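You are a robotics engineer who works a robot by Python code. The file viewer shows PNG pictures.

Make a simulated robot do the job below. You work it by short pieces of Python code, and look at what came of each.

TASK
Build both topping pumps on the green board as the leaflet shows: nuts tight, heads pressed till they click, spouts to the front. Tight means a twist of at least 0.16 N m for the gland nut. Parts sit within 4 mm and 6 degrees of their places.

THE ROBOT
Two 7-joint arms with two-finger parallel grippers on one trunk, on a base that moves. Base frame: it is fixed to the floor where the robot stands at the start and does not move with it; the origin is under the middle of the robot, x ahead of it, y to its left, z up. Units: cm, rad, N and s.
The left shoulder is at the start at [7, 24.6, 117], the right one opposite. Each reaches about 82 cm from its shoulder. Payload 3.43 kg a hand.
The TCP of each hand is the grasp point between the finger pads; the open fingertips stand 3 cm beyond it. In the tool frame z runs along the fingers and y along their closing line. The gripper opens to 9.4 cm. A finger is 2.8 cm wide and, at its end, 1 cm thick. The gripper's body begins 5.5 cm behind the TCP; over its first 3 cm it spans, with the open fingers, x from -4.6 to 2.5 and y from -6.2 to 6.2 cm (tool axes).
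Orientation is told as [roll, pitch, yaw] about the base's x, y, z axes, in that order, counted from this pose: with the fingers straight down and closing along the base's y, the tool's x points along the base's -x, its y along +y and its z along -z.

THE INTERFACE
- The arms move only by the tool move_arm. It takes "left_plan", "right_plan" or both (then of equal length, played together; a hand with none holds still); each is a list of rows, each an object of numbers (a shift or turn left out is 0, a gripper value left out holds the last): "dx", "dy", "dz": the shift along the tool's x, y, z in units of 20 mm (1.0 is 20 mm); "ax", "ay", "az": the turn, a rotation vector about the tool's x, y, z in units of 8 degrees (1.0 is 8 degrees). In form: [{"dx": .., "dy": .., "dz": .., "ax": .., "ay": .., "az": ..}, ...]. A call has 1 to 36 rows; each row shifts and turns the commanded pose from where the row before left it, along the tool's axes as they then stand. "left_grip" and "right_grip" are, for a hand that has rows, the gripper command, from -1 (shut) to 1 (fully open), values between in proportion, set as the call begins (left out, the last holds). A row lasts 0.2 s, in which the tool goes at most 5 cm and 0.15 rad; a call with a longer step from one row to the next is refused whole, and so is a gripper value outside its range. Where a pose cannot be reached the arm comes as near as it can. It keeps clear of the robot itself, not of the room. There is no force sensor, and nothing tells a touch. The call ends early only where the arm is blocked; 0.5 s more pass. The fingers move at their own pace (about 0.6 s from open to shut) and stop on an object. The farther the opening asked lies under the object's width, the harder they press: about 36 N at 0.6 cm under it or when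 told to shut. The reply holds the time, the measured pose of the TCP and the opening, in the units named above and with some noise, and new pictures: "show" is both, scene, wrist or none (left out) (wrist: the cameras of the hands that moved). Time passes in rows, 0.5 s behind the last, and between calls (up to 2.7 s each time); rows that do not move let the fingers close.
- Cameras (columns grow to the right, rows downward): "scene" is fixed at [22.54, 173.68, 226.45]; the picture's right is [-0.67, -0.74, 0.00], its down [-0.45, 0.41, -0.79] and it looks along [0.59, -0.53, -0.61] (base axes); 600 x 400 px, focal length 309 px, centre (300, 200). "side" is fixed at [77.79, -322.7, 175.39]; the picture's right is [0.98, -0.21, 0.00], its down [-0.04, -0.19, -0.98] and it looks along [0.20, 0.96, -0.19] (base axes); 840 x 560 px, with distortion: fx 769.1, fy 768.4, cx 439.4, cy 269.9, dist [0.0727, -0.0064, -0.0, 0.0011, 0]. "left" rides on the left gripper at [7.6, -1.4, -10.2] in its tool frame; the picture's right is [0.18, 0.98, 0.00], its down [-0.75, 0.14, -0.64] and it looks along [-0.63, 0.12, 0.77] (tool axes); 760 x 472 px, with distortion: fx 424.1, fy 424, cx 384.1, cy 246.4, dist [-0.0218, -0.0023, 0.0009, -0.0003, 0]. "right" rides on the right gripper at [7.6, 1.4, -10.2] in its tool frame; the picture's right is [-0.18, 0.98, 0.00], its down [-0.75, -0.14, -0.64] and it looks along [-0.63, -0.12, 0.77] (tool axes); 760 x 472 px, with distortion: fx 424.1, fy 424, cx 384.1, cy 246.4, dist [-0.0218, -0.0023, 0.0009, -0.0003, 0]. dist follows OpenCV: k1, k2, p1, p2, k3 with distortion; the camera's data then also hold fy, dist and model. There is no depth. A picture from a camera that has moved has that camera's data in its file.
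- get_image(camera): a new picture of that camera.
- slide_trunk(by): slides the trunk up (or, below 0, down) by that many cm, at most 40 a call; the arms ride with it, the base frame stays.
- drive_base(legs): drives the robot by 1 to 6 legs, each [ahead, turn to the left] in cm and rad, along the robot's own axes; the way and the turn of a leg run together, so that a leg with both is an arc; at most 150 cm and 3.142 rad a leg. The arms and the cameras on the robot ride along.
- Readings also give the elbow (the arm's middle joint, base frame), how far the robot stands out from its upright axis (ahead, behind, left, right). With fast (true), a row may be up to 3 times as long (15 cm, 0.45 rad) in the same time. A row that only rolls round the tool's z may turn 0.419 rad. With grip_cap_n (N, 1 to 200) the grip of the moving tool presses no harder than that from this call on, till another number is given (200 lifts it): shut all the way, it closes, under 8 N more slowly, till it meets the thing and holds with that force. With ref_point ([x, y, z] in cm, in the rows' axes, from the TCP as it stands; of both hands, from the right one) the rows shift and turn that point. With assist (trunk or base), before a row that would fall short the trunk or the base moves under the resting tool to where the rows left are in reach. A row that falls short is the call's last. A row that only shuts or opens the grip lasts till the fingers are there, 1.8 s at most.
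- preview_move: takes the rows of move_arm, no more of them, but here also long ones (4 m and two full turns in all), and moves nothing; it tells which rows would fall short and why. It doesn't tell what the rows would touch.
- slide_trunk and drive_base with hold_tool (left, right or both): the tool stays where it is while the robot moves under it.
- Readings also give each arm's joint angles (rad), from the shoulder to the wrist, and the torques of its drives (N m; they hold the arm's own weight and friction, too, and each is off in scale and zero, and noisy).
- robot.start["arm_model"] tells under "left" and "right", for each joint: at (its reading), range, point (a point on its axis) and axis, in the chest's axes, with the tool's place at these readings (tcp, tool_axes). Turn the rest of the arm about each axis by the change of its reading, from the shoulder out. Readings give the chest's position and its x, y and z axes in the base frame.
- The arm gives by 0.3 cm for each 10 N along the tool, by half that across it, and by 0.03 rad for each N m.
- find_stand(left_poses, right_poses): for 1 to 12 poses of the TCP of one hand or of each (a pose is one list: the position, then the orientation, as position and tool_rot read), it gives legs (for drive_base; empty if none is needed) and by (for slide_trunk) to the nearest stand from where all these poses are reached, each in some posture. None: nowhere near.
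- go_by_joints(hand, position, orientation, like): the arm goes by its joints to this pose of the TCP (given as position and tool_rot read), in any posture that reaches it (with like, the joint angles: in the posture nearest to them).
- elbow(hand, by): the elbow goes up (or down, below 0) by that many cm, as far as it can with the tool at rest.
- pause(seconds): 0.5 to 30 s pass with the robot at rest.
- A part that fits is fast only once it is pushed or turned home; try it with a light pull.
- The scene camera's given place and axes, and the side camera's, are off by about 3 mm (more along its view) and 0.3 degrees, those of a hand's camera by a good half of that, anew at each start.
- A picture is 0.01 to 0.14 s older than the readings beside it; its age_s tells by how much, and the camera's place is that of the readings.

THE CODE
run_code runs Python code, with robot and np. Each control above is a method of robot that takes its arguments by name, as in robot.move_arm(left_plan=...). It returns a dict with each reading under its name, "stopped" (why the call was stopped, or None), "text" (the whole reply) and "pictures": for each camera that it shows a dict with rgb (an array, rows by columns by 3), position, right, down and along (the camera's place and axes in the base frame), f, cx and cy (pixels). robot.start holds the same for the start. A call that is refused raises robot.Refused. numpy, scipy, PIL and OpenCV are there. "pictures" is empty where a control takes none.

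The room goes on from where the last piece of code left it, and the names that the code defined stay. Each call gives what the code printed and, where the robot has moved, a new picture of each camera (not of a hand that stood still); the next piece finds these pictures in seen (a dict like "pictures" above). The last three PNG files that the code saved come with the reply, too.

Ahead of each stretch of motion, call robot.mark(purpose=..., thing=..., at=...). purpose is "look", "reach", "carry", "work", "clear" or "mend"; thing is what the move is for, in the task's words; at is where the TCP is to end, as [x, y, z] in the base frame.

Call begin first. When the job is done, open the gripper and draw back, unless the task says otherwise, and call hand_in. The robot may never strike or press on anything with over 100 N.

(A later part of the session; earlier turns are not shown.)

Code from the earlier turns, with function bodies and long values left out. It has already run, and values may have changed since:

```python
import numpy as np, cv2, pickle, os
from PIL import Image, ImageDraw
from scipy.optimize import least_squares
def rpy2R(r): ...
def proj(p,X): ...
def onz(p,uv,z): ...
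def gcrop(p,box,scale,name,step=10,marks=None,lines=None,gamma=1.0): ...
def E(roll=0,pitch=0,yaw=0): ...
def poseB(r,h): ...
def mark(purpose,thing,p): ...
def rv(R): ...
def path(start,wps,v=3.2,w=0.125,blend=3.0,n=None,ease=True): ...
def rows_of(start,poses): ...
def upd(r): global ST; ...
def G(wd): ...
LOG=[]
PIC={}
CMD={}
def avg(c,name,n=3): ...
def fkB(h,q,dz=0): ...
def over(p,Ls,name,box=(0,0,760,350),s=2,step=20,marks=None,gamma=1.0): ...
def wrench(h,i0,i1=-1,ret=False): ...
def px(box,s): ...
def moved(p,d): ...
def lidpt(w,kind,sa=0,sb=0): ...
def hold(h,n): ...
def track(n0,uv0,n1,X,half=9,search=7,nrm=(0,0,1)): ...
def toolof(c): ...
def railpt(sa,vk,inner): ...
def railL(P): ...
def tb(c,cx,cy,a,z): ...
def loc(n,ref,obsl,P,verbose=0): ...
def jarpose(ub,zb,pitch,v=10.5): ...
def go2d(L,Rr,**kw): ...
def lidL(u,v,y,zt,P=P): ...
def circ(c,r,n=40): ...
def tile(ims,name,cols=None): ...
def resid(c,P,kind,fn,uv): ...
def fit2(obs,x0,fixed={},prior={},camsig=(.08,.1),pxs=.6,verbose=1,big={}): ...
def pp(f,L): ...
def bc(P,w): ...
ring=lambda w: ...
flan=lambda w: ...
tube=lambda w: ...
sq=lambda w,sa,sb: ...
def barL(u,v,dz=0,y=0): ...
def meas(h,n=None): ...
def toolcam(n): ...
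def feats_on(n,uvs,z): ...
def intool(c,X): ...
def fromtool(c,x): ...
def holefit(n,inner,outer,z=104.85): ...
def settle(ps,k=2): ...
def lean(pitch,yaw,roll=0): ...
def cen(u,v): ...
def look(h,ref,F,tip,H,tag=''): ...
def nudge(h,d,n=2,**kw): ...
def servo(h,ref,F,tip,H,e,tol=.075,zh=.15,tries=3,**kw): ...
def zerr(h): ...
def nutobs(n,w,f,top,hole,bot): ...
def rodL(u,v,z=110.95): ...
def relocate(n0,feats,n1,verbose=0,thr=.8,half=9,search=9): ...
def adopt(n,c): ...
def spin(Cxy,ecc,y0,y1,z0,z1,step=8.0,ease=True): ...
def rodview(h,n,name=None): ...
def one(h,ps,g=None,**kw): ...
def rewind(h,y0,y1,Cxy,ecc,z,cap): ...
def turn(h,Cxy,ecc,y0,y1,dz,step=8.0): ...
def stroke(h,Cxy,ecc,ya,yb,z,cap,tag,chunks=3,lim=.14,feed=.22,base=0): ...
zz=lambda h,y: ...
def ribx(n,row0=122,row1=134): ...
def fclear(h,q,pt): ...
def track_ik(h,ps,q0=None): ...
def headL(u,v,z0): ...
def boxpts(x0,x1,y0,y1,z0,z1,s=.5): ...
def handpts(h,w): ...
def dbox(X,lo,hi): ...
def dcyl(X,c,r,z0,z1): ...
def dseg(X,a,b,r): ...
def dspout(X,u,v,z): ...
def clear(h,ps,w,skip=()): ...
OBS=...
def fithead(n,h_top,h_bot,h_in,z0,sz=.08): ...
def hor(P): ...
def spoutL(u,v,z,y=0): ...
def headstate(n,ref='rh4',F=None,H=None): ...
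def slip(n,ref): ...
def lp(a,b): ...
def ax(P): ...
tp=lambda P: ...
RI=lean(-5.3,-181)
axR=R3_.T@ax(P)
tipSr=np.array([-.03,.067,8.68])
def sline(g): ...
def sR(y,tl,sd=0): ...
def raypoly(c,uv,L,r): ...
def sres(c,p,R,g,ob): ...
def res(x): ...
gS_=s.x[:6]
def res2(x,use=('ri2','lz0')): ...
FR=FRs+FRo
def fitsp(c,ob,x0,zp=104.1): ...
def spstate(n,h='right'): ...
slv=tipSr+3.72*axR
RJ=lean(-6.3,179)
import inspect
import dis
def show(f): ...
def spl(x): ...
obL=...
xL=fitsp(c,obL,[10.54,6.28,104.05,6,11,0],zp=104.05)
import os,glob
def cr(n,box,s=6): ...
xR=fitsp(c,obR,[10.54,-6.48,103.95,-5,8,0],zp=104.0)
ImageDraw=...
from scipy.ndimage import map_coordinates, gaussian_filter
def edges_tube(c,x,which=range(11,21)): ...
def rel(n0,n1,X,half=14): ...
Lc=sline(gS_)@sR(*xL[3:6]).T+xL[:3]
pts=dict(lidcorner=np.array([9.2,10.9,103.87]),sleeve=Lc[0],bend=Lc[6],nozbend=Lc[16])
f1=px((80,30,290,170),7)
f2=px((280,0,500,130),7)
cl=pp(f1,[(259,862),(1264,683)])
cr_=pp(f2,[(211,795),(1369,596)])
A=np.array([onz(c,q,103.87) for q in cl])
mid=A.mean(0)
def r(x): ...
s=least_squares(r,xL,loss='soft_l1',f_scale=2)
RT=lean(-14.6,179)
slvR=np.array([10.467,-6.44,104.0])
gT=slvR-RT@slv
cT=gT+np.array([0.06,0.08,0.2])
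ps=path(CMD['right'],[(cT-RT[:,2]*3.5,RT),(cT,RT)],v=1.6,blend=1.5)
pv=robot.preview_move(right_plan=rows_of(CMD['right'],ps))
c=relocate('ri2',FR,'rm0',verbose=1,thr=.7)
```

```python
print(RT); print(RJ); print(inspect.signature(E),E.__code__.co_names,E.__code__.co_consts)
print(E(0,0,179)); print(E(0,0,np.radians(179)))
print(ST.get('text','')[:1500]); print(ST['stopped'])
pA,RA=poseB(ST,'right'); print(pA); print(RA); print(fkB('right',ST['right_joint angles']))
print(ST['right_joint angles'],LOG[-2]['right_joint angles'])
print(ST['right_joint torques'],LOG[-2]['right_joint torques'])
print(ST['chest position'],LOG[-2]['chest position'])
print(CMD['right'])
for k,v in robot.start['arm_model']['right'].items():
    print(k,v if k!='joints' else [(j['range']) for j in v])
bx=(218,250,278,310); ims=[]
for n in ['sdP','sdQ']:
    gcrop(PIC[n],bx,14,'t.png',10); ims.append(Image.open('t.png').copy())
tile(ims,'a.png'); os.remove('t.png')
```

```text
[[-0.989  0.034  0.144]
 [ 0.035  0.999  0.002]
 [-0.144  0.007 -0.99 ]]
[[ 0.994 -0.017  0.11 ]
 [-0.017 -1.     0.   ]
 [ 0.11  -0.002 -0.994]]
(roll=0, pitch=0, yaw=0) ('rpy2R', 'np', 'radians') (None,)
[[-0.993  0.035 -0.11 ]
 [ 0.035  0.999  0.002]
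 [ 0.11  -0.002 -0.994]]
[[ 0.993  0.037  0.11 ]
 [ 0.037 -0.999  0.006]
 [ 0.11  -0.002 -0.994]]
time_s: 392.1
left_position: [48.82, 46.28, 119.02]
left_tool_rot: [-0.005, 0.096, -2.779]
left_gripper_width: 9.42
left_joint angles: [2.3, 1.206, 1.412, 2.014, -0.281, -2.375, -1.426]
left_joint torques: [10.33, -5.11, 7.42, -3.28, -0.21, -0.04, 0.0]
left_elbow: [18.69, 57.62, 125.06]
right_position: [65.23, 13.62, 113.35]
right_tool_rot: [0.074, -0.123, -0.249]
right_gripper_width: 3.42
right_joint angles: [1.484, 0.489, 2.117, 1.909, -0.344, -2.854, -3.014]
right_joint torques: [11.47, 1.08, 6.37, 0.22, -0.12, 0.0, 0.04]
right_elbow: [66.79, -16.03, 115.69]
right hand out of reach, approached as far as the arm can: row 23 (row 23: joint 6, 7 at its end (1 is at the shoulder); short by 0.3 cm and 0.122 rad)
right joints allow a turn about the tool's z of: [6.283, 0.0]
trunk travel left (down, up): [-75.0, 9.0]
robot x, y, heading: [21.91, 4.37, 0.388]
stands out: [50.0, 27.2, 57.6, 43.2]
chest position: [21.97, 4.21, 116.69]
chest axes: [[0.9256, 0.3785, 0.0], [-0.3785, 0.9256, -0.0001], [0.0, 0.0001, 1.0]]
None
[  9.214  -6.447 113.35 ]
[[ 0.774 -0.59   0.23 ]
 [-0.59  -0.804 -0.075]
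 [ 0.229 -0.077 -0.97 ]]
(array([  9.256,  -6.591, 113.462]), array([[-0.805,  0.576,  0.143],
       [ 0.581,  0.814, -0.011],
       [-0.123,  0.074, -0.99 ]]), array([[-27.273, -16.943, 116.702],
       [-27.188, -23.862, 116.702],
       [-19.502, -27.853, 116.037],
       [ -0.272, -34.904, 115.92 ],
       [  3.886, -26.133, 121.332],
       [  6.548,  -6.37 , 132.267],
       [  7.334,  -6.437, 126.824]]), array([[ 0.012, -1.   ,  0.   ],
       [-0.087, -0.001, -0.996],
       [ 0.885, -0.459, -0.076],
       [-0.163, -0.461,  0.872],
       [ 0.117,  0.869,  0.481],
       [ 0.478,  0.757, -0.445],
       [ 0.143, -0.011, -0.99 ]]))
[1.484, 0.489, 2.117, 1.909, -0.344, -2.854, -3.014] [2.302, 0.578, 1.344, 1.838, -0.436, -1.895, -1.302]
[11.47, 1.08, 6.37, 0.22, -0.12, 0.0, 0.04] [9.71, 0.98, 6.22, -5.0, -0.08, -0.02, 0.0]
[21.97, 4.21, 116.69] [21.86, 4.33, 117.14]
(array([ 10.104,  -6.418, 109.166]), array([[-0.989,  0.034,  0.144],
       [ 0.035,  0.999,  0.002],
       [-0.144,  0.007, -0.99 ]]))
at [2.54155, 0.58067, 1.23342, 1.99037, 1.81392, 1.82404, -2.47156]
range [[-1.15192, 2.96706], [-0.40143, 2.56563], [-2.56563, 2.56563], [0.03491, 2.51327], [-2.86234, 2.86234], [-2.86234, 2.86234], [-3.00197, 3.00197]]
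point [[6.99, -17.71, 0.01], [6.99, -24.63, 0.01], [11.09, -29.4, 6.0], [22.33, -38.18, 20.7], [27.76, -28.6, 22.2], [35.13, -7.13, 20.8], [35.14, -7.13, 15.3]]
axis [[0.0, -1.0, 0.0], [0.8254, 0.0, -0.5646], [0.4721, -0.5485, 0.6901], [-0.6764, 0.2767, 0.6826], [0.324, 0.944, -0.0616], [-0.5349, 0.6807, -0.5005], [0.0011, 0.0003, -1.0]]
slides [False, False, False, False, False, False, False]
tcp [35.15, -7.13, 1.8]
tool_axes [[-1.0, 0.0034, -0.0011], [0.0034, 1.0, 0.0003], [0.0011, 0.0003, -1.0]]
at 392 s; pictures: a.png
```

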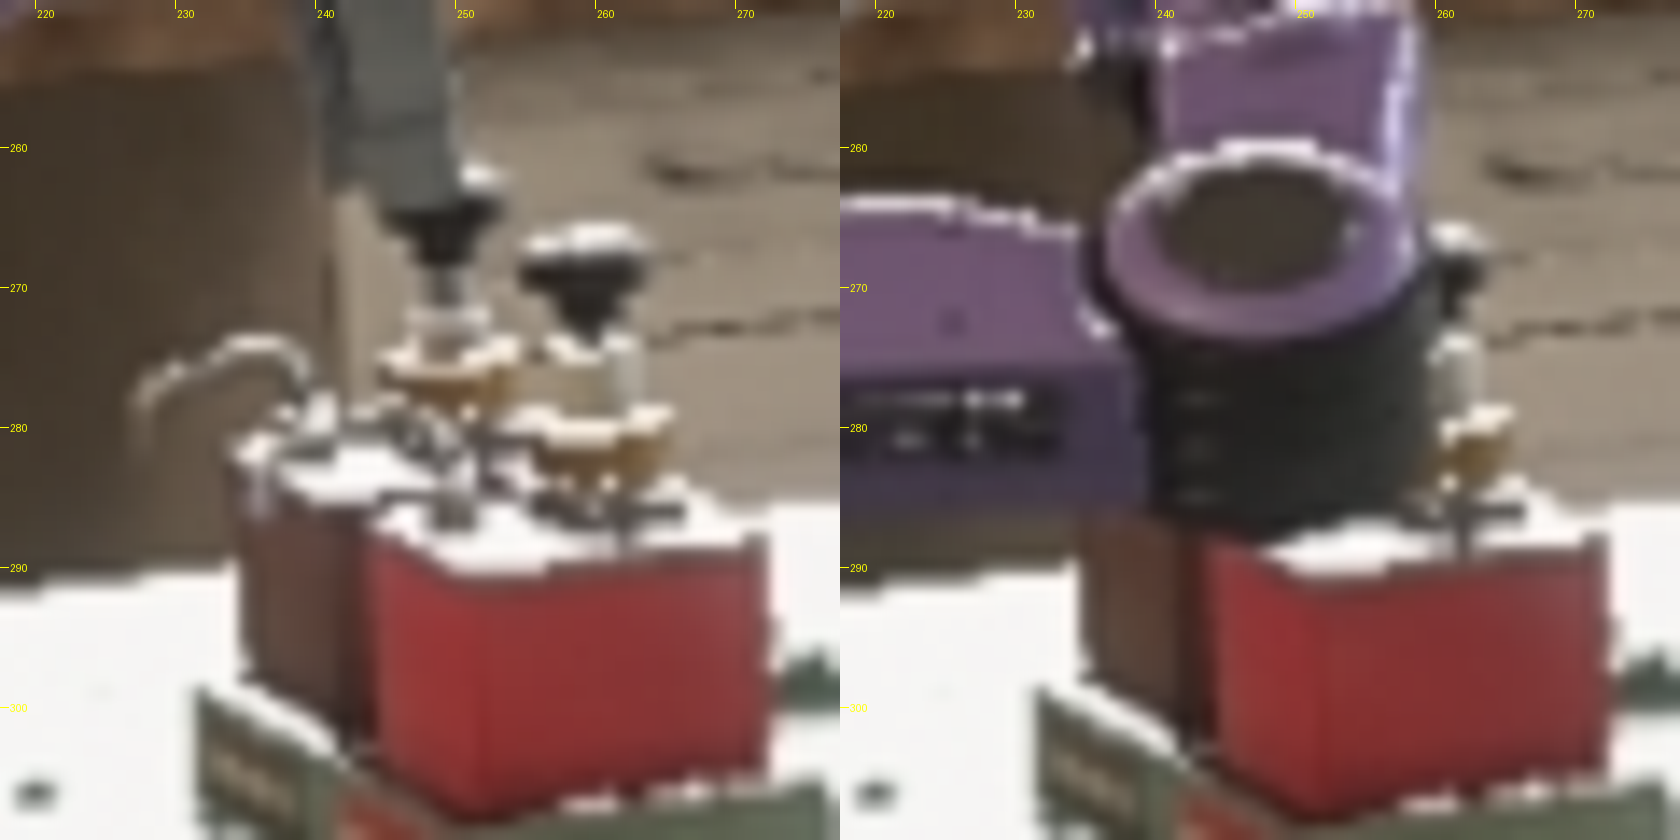

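```python
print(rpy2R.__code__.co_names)
R0=np.diag([-1.,1.,-1.])
print(np.abs(lean(-6.3,179)-RJ).max(), np.abs(lean(-5.3,-181)-RI).max())
mine=set('p0 R0 tgt ps c Lr_ Ll_ fa fb obR obL xR xL sd bx ims n r a b nm S s i l im f p q x y Lc pts f1 f2 cl cr_ cr z A B mid cc rel show spl k v pv R pA RA RT gT cT slvR'.split())
import types
def gl(code):
    out={i.argval for i in dis.get_instructions(code) if i.opname=='LOAD_GLOBAL'}
    for k_ in code.co_consts:
        if isinstance(k_,types.CodeType): out|=gl(k_)
    return out
for nm_,f_ in list(globals().items()):
    if isinstance(f_,types.FunctionType) and f_.__globals__ is globals():
        h_=gl(f_.__code__)&mine
        if h_: print(nm_,h_)
for nm_,f_ in OBS.items(): print('OBS',nm_,gl(f_.__code__)&mine)
pA,RA=poseB(ST,'right'); print(pA); print(RA); print('left',poseB(ST,'left'),CMD['left'])
print(np.degrees(rv(RA.T@fkB('right',ST['right_joint angles'])[1])))
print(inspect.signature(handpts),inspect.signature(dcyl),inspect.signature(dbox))
```

```text
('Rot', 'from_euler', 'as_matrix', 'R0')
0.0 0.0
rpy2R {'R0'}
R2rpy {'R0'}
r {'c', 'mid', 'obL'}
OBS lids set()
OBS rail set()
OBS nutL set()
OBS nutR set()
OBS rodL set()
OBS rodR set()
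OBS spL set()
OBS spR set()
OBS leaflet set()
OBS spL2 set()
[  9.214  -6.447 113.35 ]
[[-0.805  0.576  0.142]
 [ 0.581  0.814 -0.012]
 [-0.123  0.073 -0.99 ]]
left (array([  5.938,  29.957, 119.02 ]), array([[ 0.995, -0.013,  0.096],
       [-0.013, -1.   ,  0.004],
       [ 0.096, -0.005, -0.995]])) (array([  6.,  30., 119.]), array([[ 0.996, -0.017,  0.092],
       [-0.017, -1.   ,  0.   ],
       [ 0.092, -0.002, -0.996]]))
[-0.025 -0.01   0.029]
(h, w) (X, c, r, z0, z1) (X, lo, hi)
at 392 s; pictures: none, as the robot has not moved
```

```python
CMD['right']=(pA.copy(),RA.copy())
RT=lean(-14.6,179); slvR=np.array([10.467,-6.44,104.0])
gT=slvR-RT@slv; cT=gT+np.array([0.06,0.08,0.2]); print(gT,cT)
OBS['headL']=lambda X: dcyl(X,(15.25,6.35),2.1,110.0,112.9)
OBS['headR']=lambda X: dcyl(X,(15.25,-6.35),2.1,110.0,112.9)
wpsB=[(np.array([8.2,-6.4,114.6]),lean(-9,285)),(np.array([7.8,-6.35,114.2]),lean(-13,205)),(cT-RT[:,2]*3.8,RT)]
psB=path(CMD['right'],wpsB,v=1.6,w=0.14,blend=1.5)
print(len(psB)); print(robot.preview_move(right_plan=rows_of(CMD['right'],psB+[(cT,RT)]))['text'][:400])
clear('right',psB,3.4,skip=('spL','spR'))
print(min(np.min([ (p_+R_@np.array([sx*1.4,sy*2.7,3]))[2] for sx in(-1,1) for sy in (-1,1)]) for p_,R_ in psB))
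```

```text
[  8.924  -6.397 108.739] [  8.984  -6.317 108.939]
21
every row is in reach
right [((0.88, 2), ('fing', 'headR')), ((1.0, 2), ('fing', 'rodR'))]
109.34821615632804
at 392 s; pictures: scene, side
```

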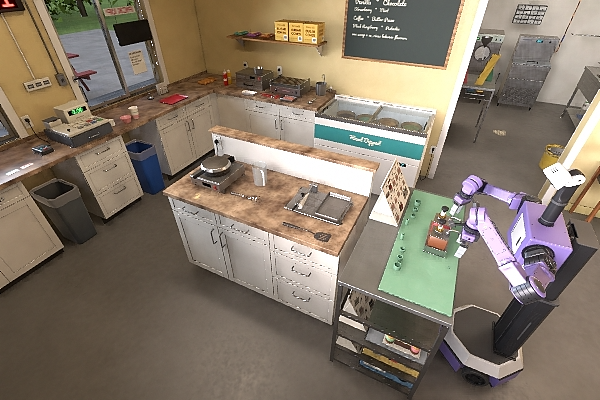

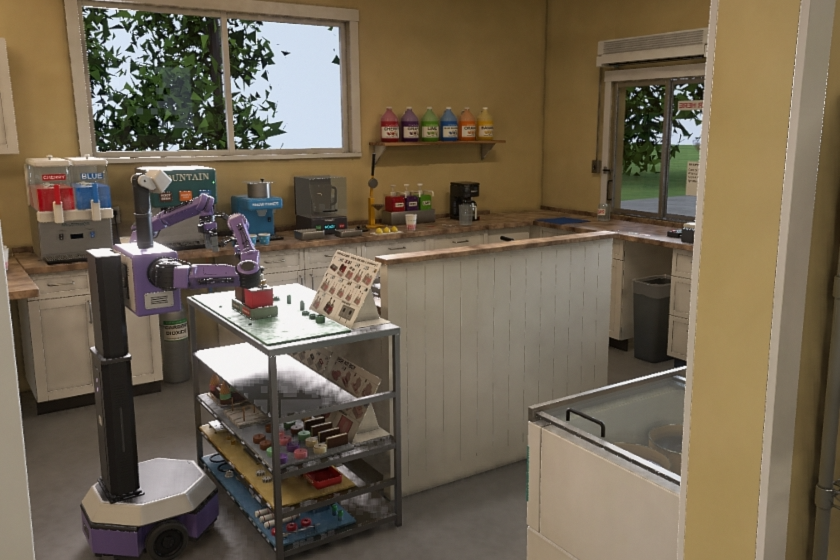

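```python
mark('mend','strawberry spout',psB[-1][0])
one('right',psB)
avg('right','rm1'); avg('side','sdR',4)
pA,RA=poseB(ST,'right'); print(pA-CMD['right'][0],np.degrees(rv(CMD['right'][1].T@RA)),zerr('right'),ST['right_elbow'],ST['right_joint angles'])
c=relocate('ri2',FR,'rm1',verbose=1,thr=.7); print(toolof(c)[0]-CMD['right'][0],np.degrees(rv(CMD['right'][1].T@toolof(c)[1])))
over(c,spl(xR)+spl(xL),'a.png',box=(60,0,520,330),s=4)
```

```text
[0.16  0.018 0.004] [-0.035 -0.158  0.236] [0.117 0.123 0.074] [64.95, -21.02, 126.07] [1.93, 0.651, 1.637, 2.042, -0.759, -2.026, -1.035]
tracked 5 of 9 [1.3 0.1 0.4 0.5 0.4]
[0.14  0.023 0.086] [-0.015 -0.15   0.296]
at 397 s; pictures: scene, right, side, a.png
```

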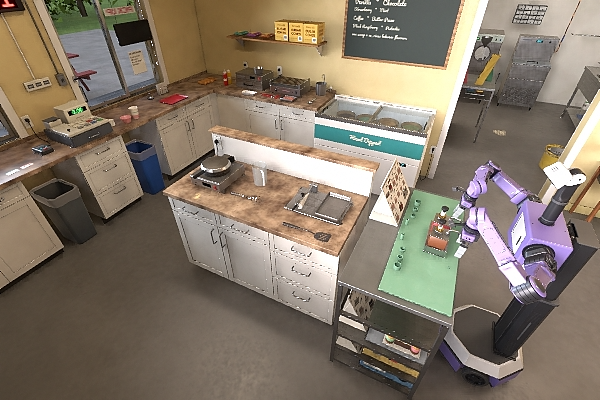

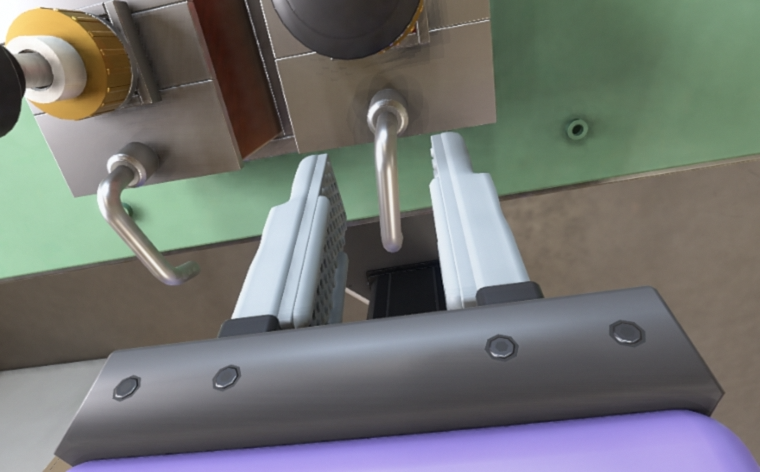

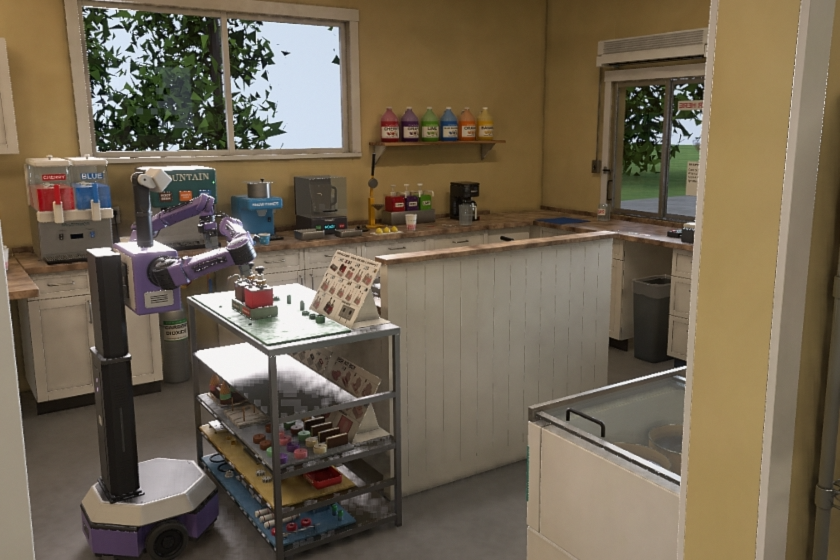

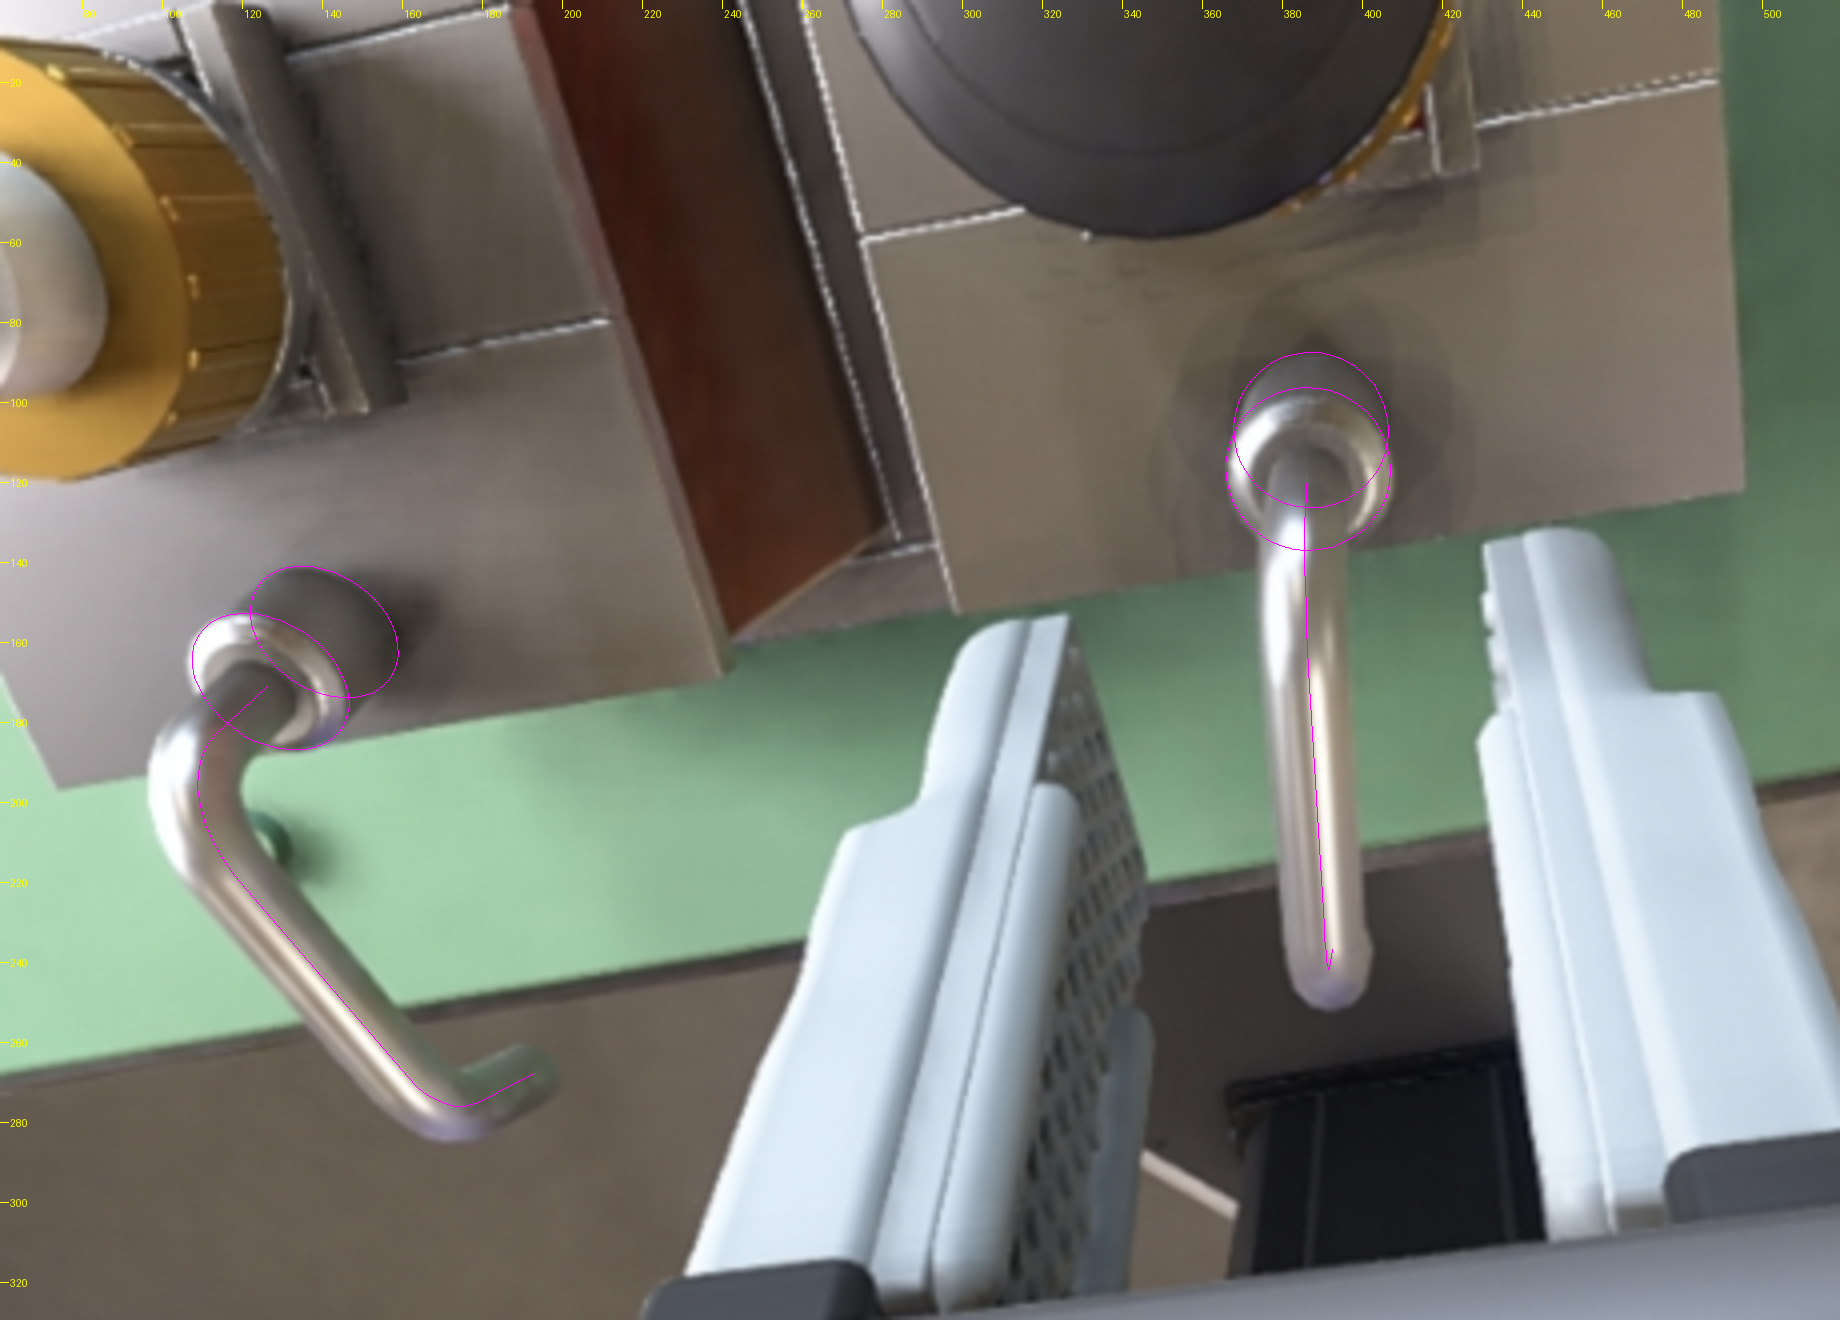

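```python
cT=gT-np.array([0.12,0.06,0.08])
ps=path(CMD['right'],[(cT,RT)],v=1.3); assert len(ps)<8
mark('mend','strawberry spout',cT)
one('right',ps,g=G(2.6),grip_cap_n=12)
avg('right','rm2'); avg('side','sdS',4)
iF=len(LOG)-1
c=relocate('ri2',FR,'rm2',verbose=1,thr=.7); print(toolof(c)[0],gT,zerr('right'),ST['right_gripper_width'])
print('sleeve in tool',intool(c,xR[:3]),slv)
over(c,spl(xR)+spl(xL),'a.png',box=(20,0,520,350),s=3)
```

```text
tracked 6 of 9 [1.1 0.4 0.3 0.5 0.6 0.9]
[  8.92   -6.398 108.694] [  8.924  -6.397 108.739] [-0.001  0.09   0.078] 2.56
sleeve in tool [0.342 0.034 4.941] [0.3   0.038 4.975]
at 398 s; pictures: scene, right, side, a.png
```

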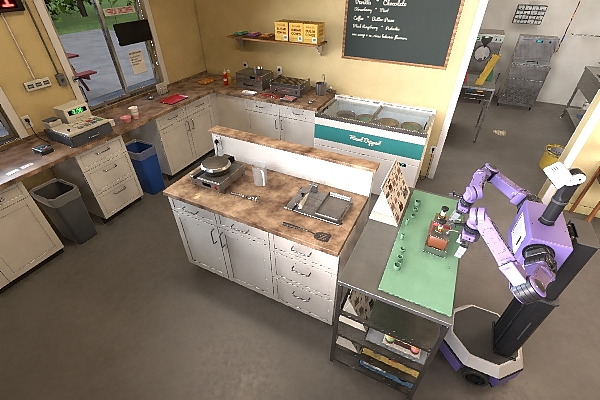

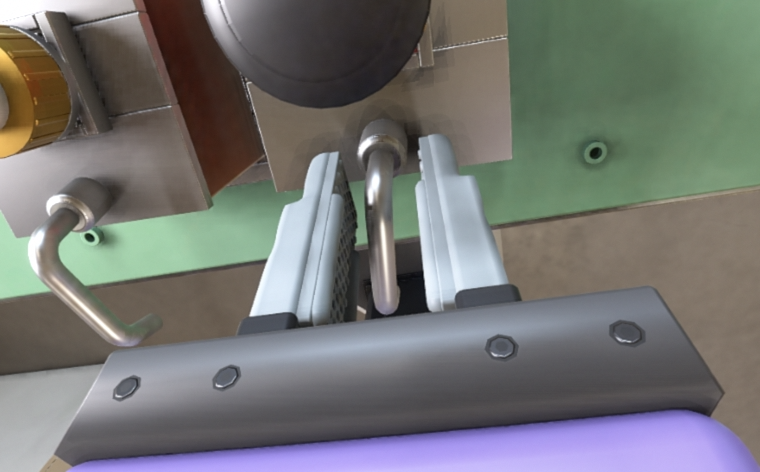

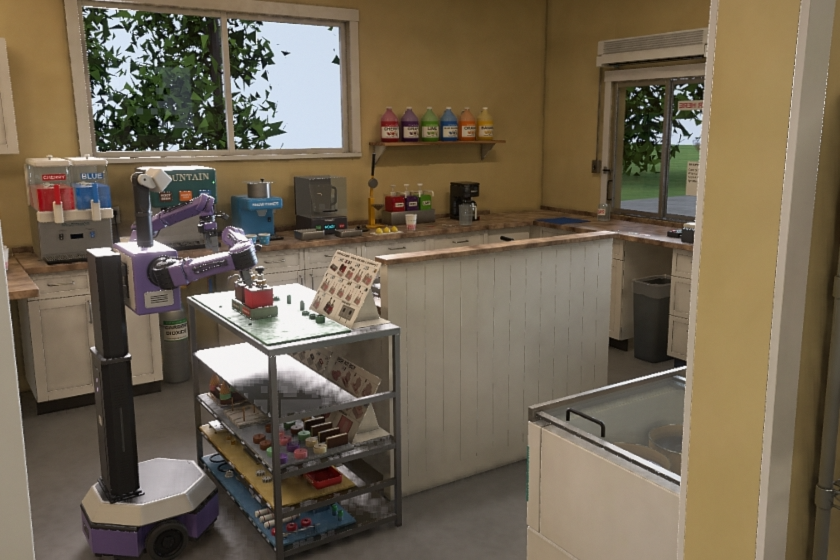

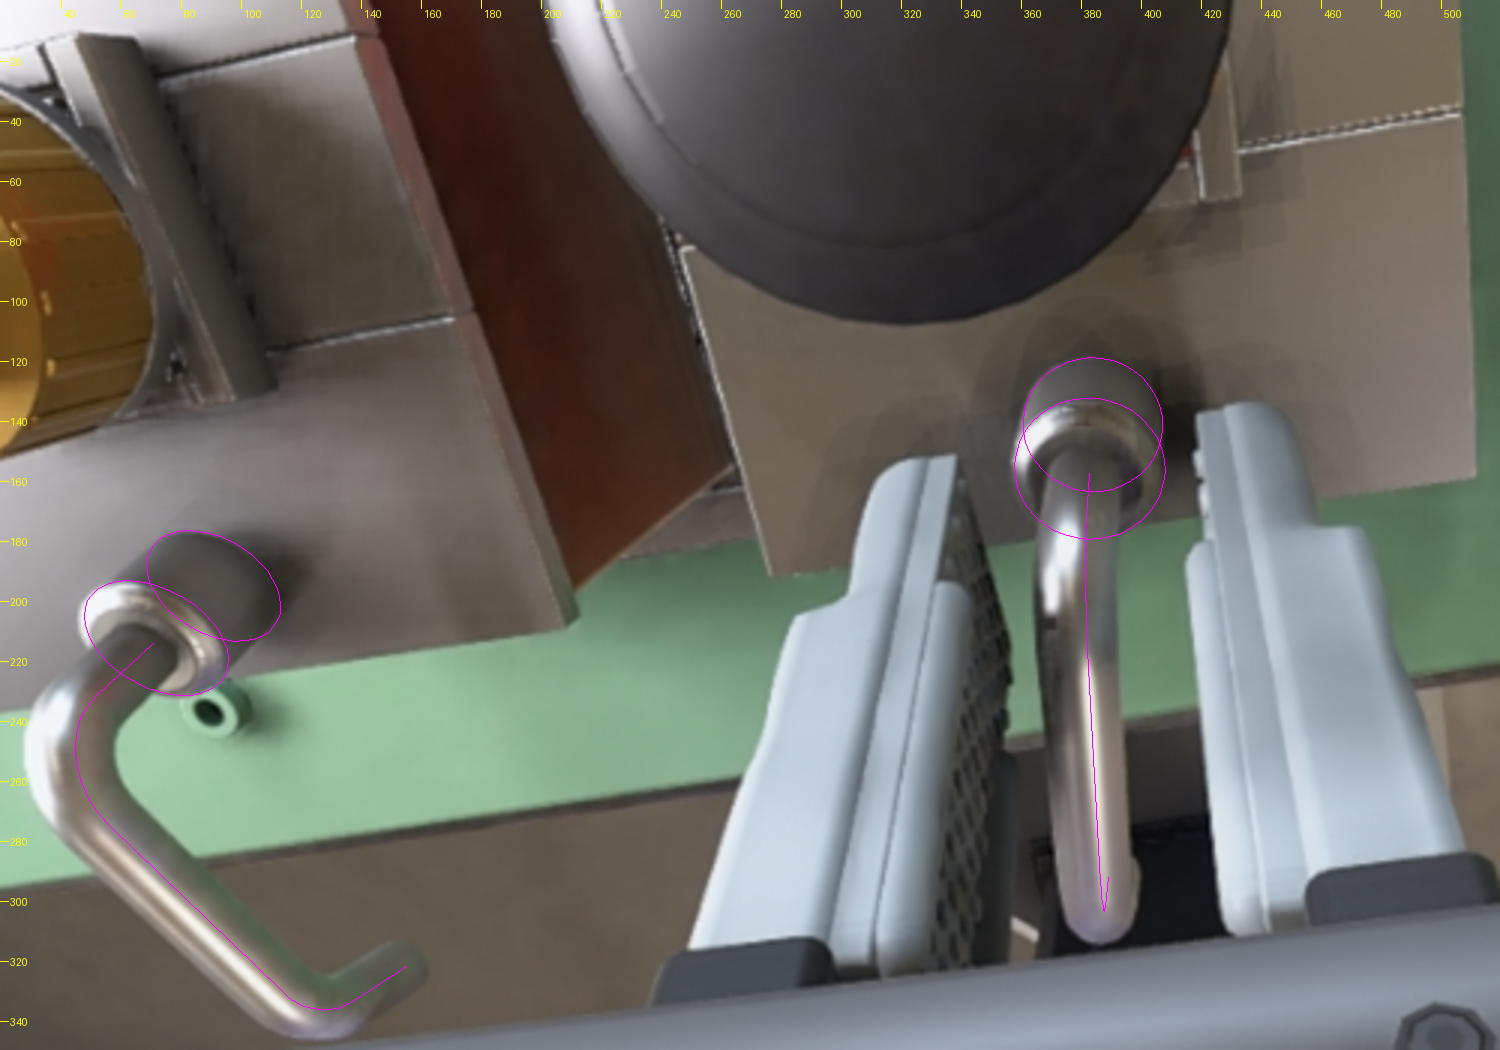

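```python
mark('mend','strawberry spout',cT)
one('right',[CMD['right']],g=-1)
avg('right','rm3'); avg('side','sdT',4)
wrench('right',iF)
c=relocate('ri2',FR,'rm3',verbose=1,thr=.7); print(toolof(c)[0],gT,zerr('right'),ST['right_gripper_width'])
ims=[]
for n in ['ri3','rm3']:
    gcrop(PIC[n],(335,100,435,320),8,'t.png',10); ims.append(Image.open('t.png').copy())
tile(ims,'a.png'); os.remove('t.png')
```

```text
right dtq [ 0.71 -0.65  0.02 -0.29  0.1  -0.09 -0.01] F [-0.4 -1.6 -1.3] M [ 0.46 -0.25  0.11]
tracked 5 of 9 [1.4 0.7 0.2 0.3 1. ]
[  8.891  -6.427 108.75 ] [  8.924  -6.397 108.739] [-0.05  -0.     0.129] 0.84
at 400 s; pictures: scene, right, side, a.png
```

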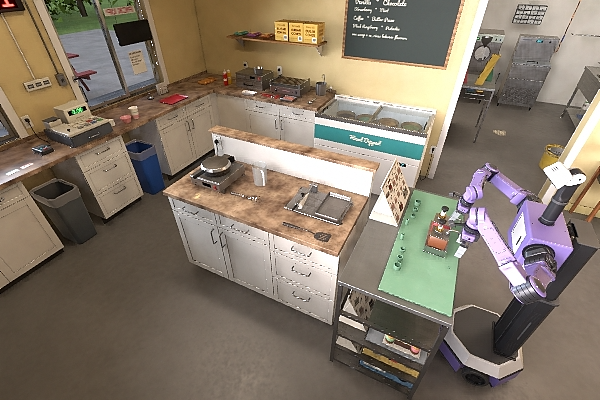

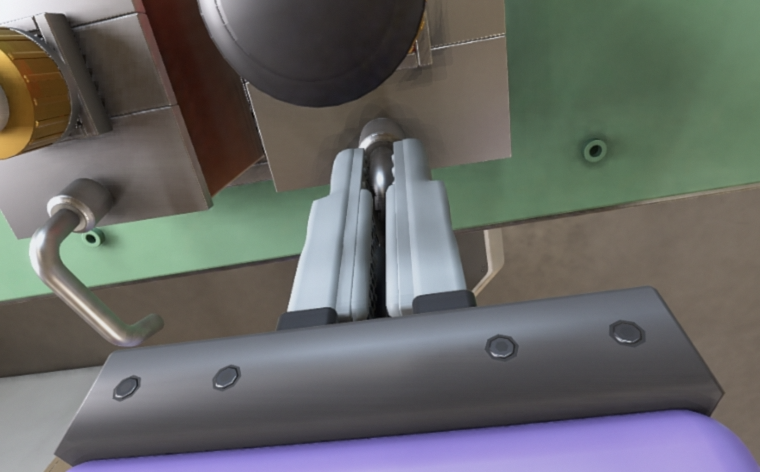

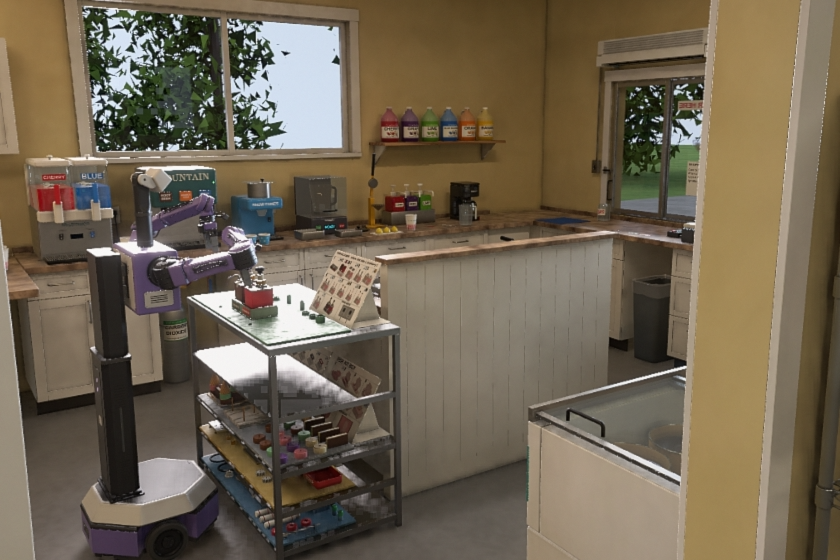

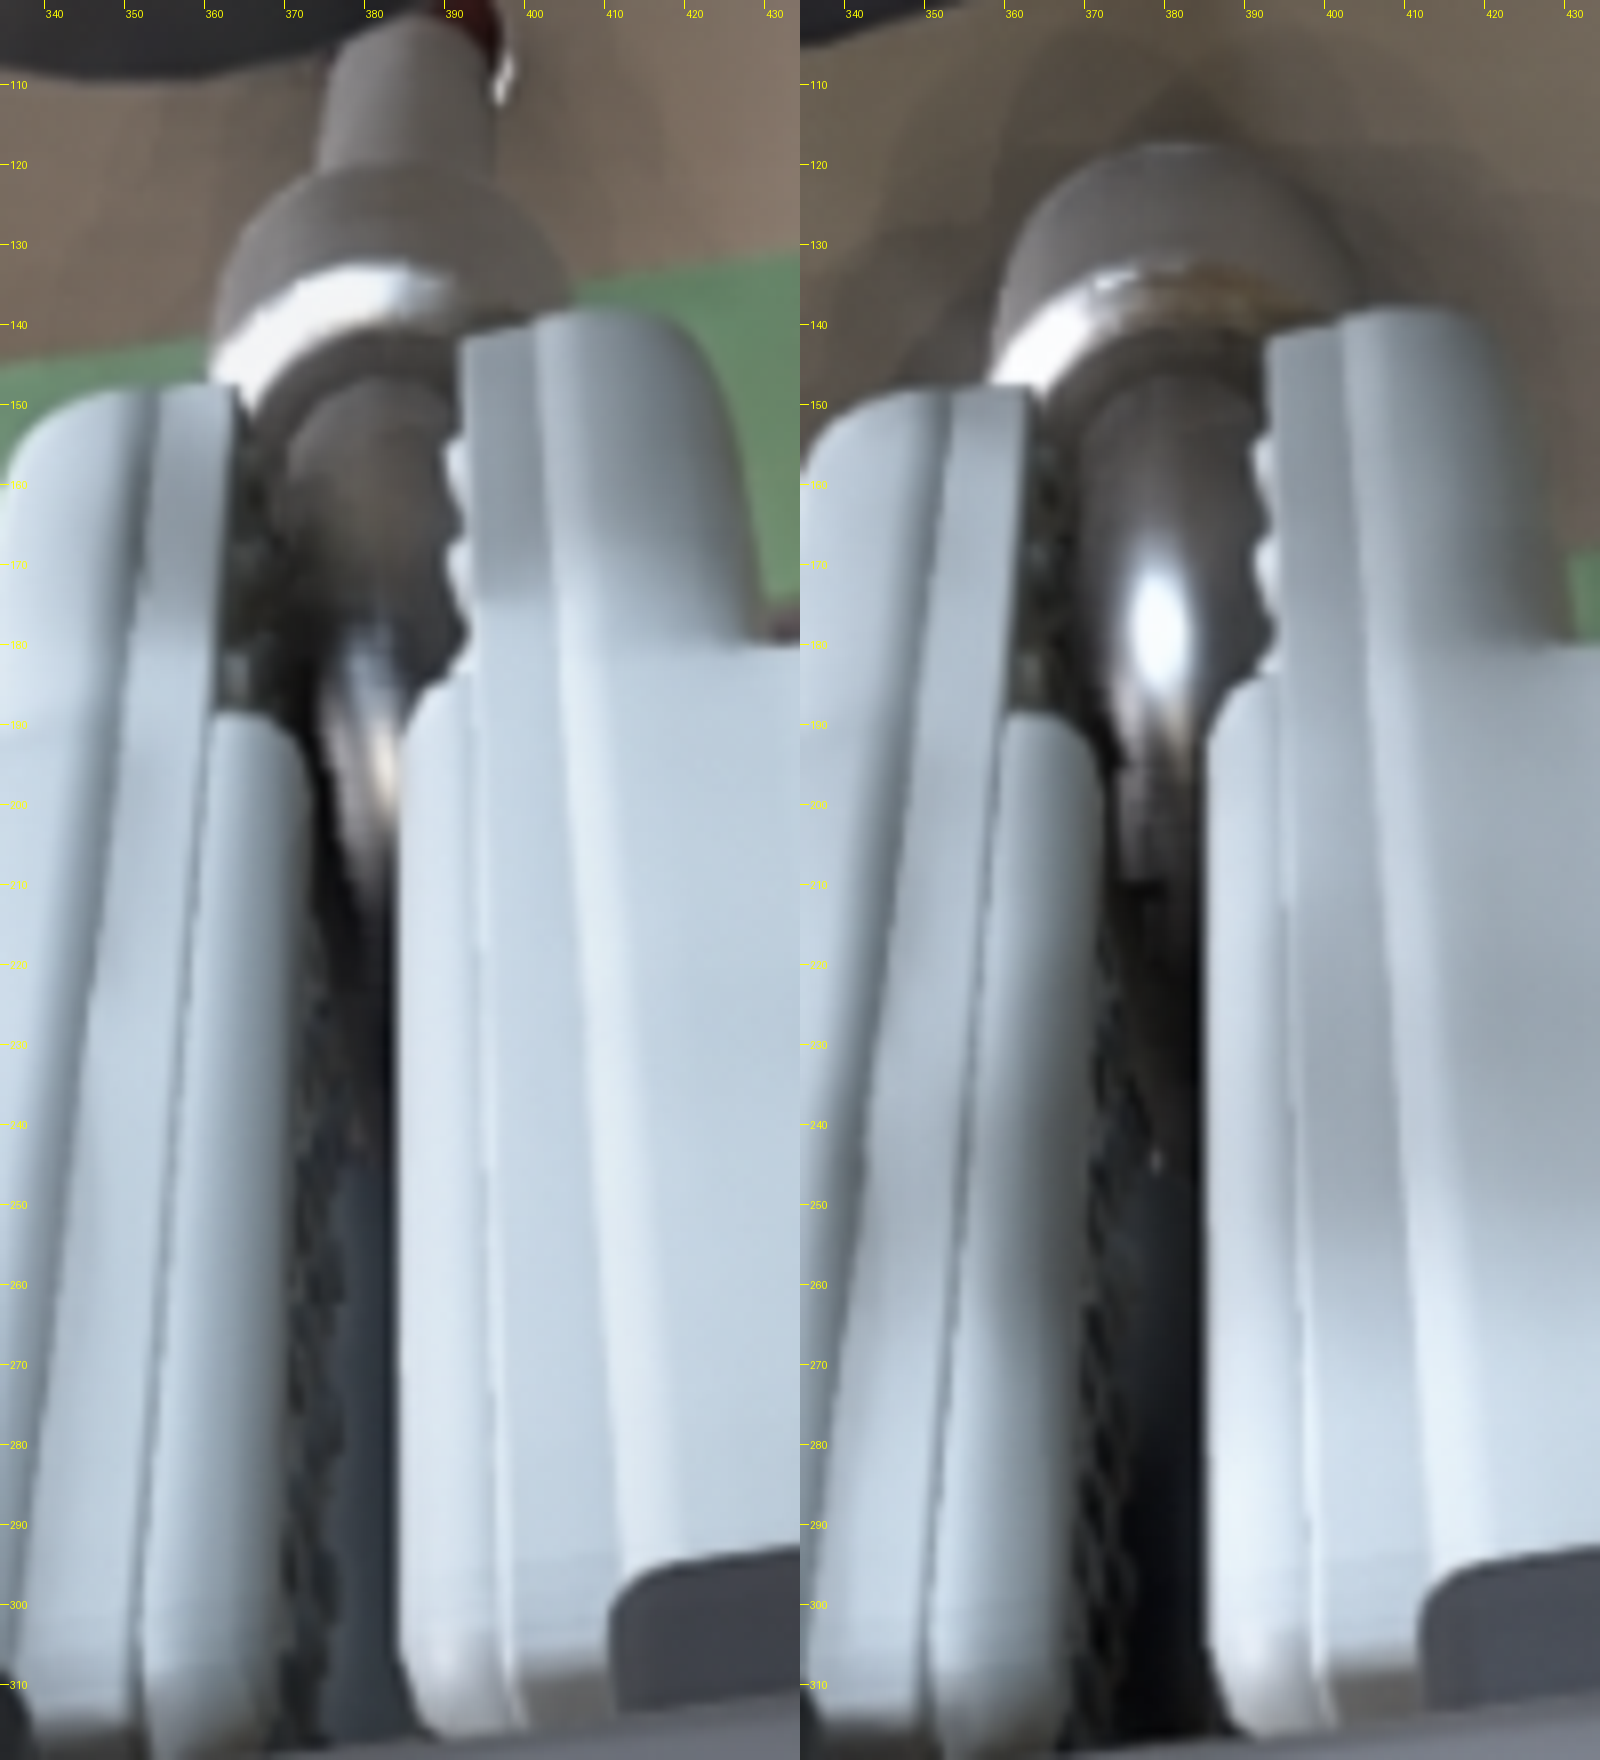

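```python
def silh(c,x,g):
    """edge points of the tube along the run, found on normals"""
    R=sR(*x[3:6]); Lc_=sline(g)@R.T+np.array(x[:3])
    P=[(Lc_[10]+(Lc_[11]-Lc_[10])*t,Lc_[11]-Lc_[10]) for t in np.linspace(0.05,.95,8)]
    P+=[(Lc_[k],Lc_[k+1]-Lc_[k-1]) for k in (4,6,8,13,15,17,19)]
    im_=gaussian_filter(c['rgb'].astype(float),(0.7,0.7,0)); out=[]
    for p_,d in P:
        d=d/np.linalg.norm(d); view=p_-c['position']; view/=np.linalg.norm(view); n_=np.cross(view,d)
        if np.linalg.norm(n_)<.55: continue
        n_/=np.linalg.norm(n_)
        for sg in (1,-1):
            q0=proj(c,p_); q1=proj(c,p_+sg*.43*n_); u=(q1-q0); r_=np.linalg.norm(u); u/=r_
            if not(4<q1[1]<460 and 4<q1[0]<755): continue
            ts=np.arange(r_-2.2,r_+3,.1); pts_=q0+ts[:,None]*u
            v_=np.stack([map_coordinates(im_[...,k],[pts_[:,1]-.5,pts_[:,0]-.5],order=1) for k in range(3)],1)
            g_=np.linalg.norm(np.gradient(v_,axis=0),axis=1); j=np.argmax(g_)
            if 2<j<len(ts)-3 and g_[j]>.8: out.append(pts_[j])
    return np.array(out)
c0=PIC['rm0']
gcrop(c0,(265,0,425,155),9,'a.png',10)
c2=relocate('ri2',FR,'rm2',verbose=0,thr=.7)
gcrop(c2,(345,105,425,325),8,'b.png',10)
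bx=(222,265,262,295); ims=[]
for n in ['sdJ','sdM','sdN','sdO','sdR','sdT']:
    gcrop(PIC[n],bx,16,'t.png',10); im=Image.open('t.png').copy(); ImageDraw.Draw(im).text((300,20),n,fill='yellow'); ims.append(im)
tile(ims,'c.png',cols=3); os.remove('t.png')
```

```text
at 400 s; pictures: a.png, b.png, c.png
```

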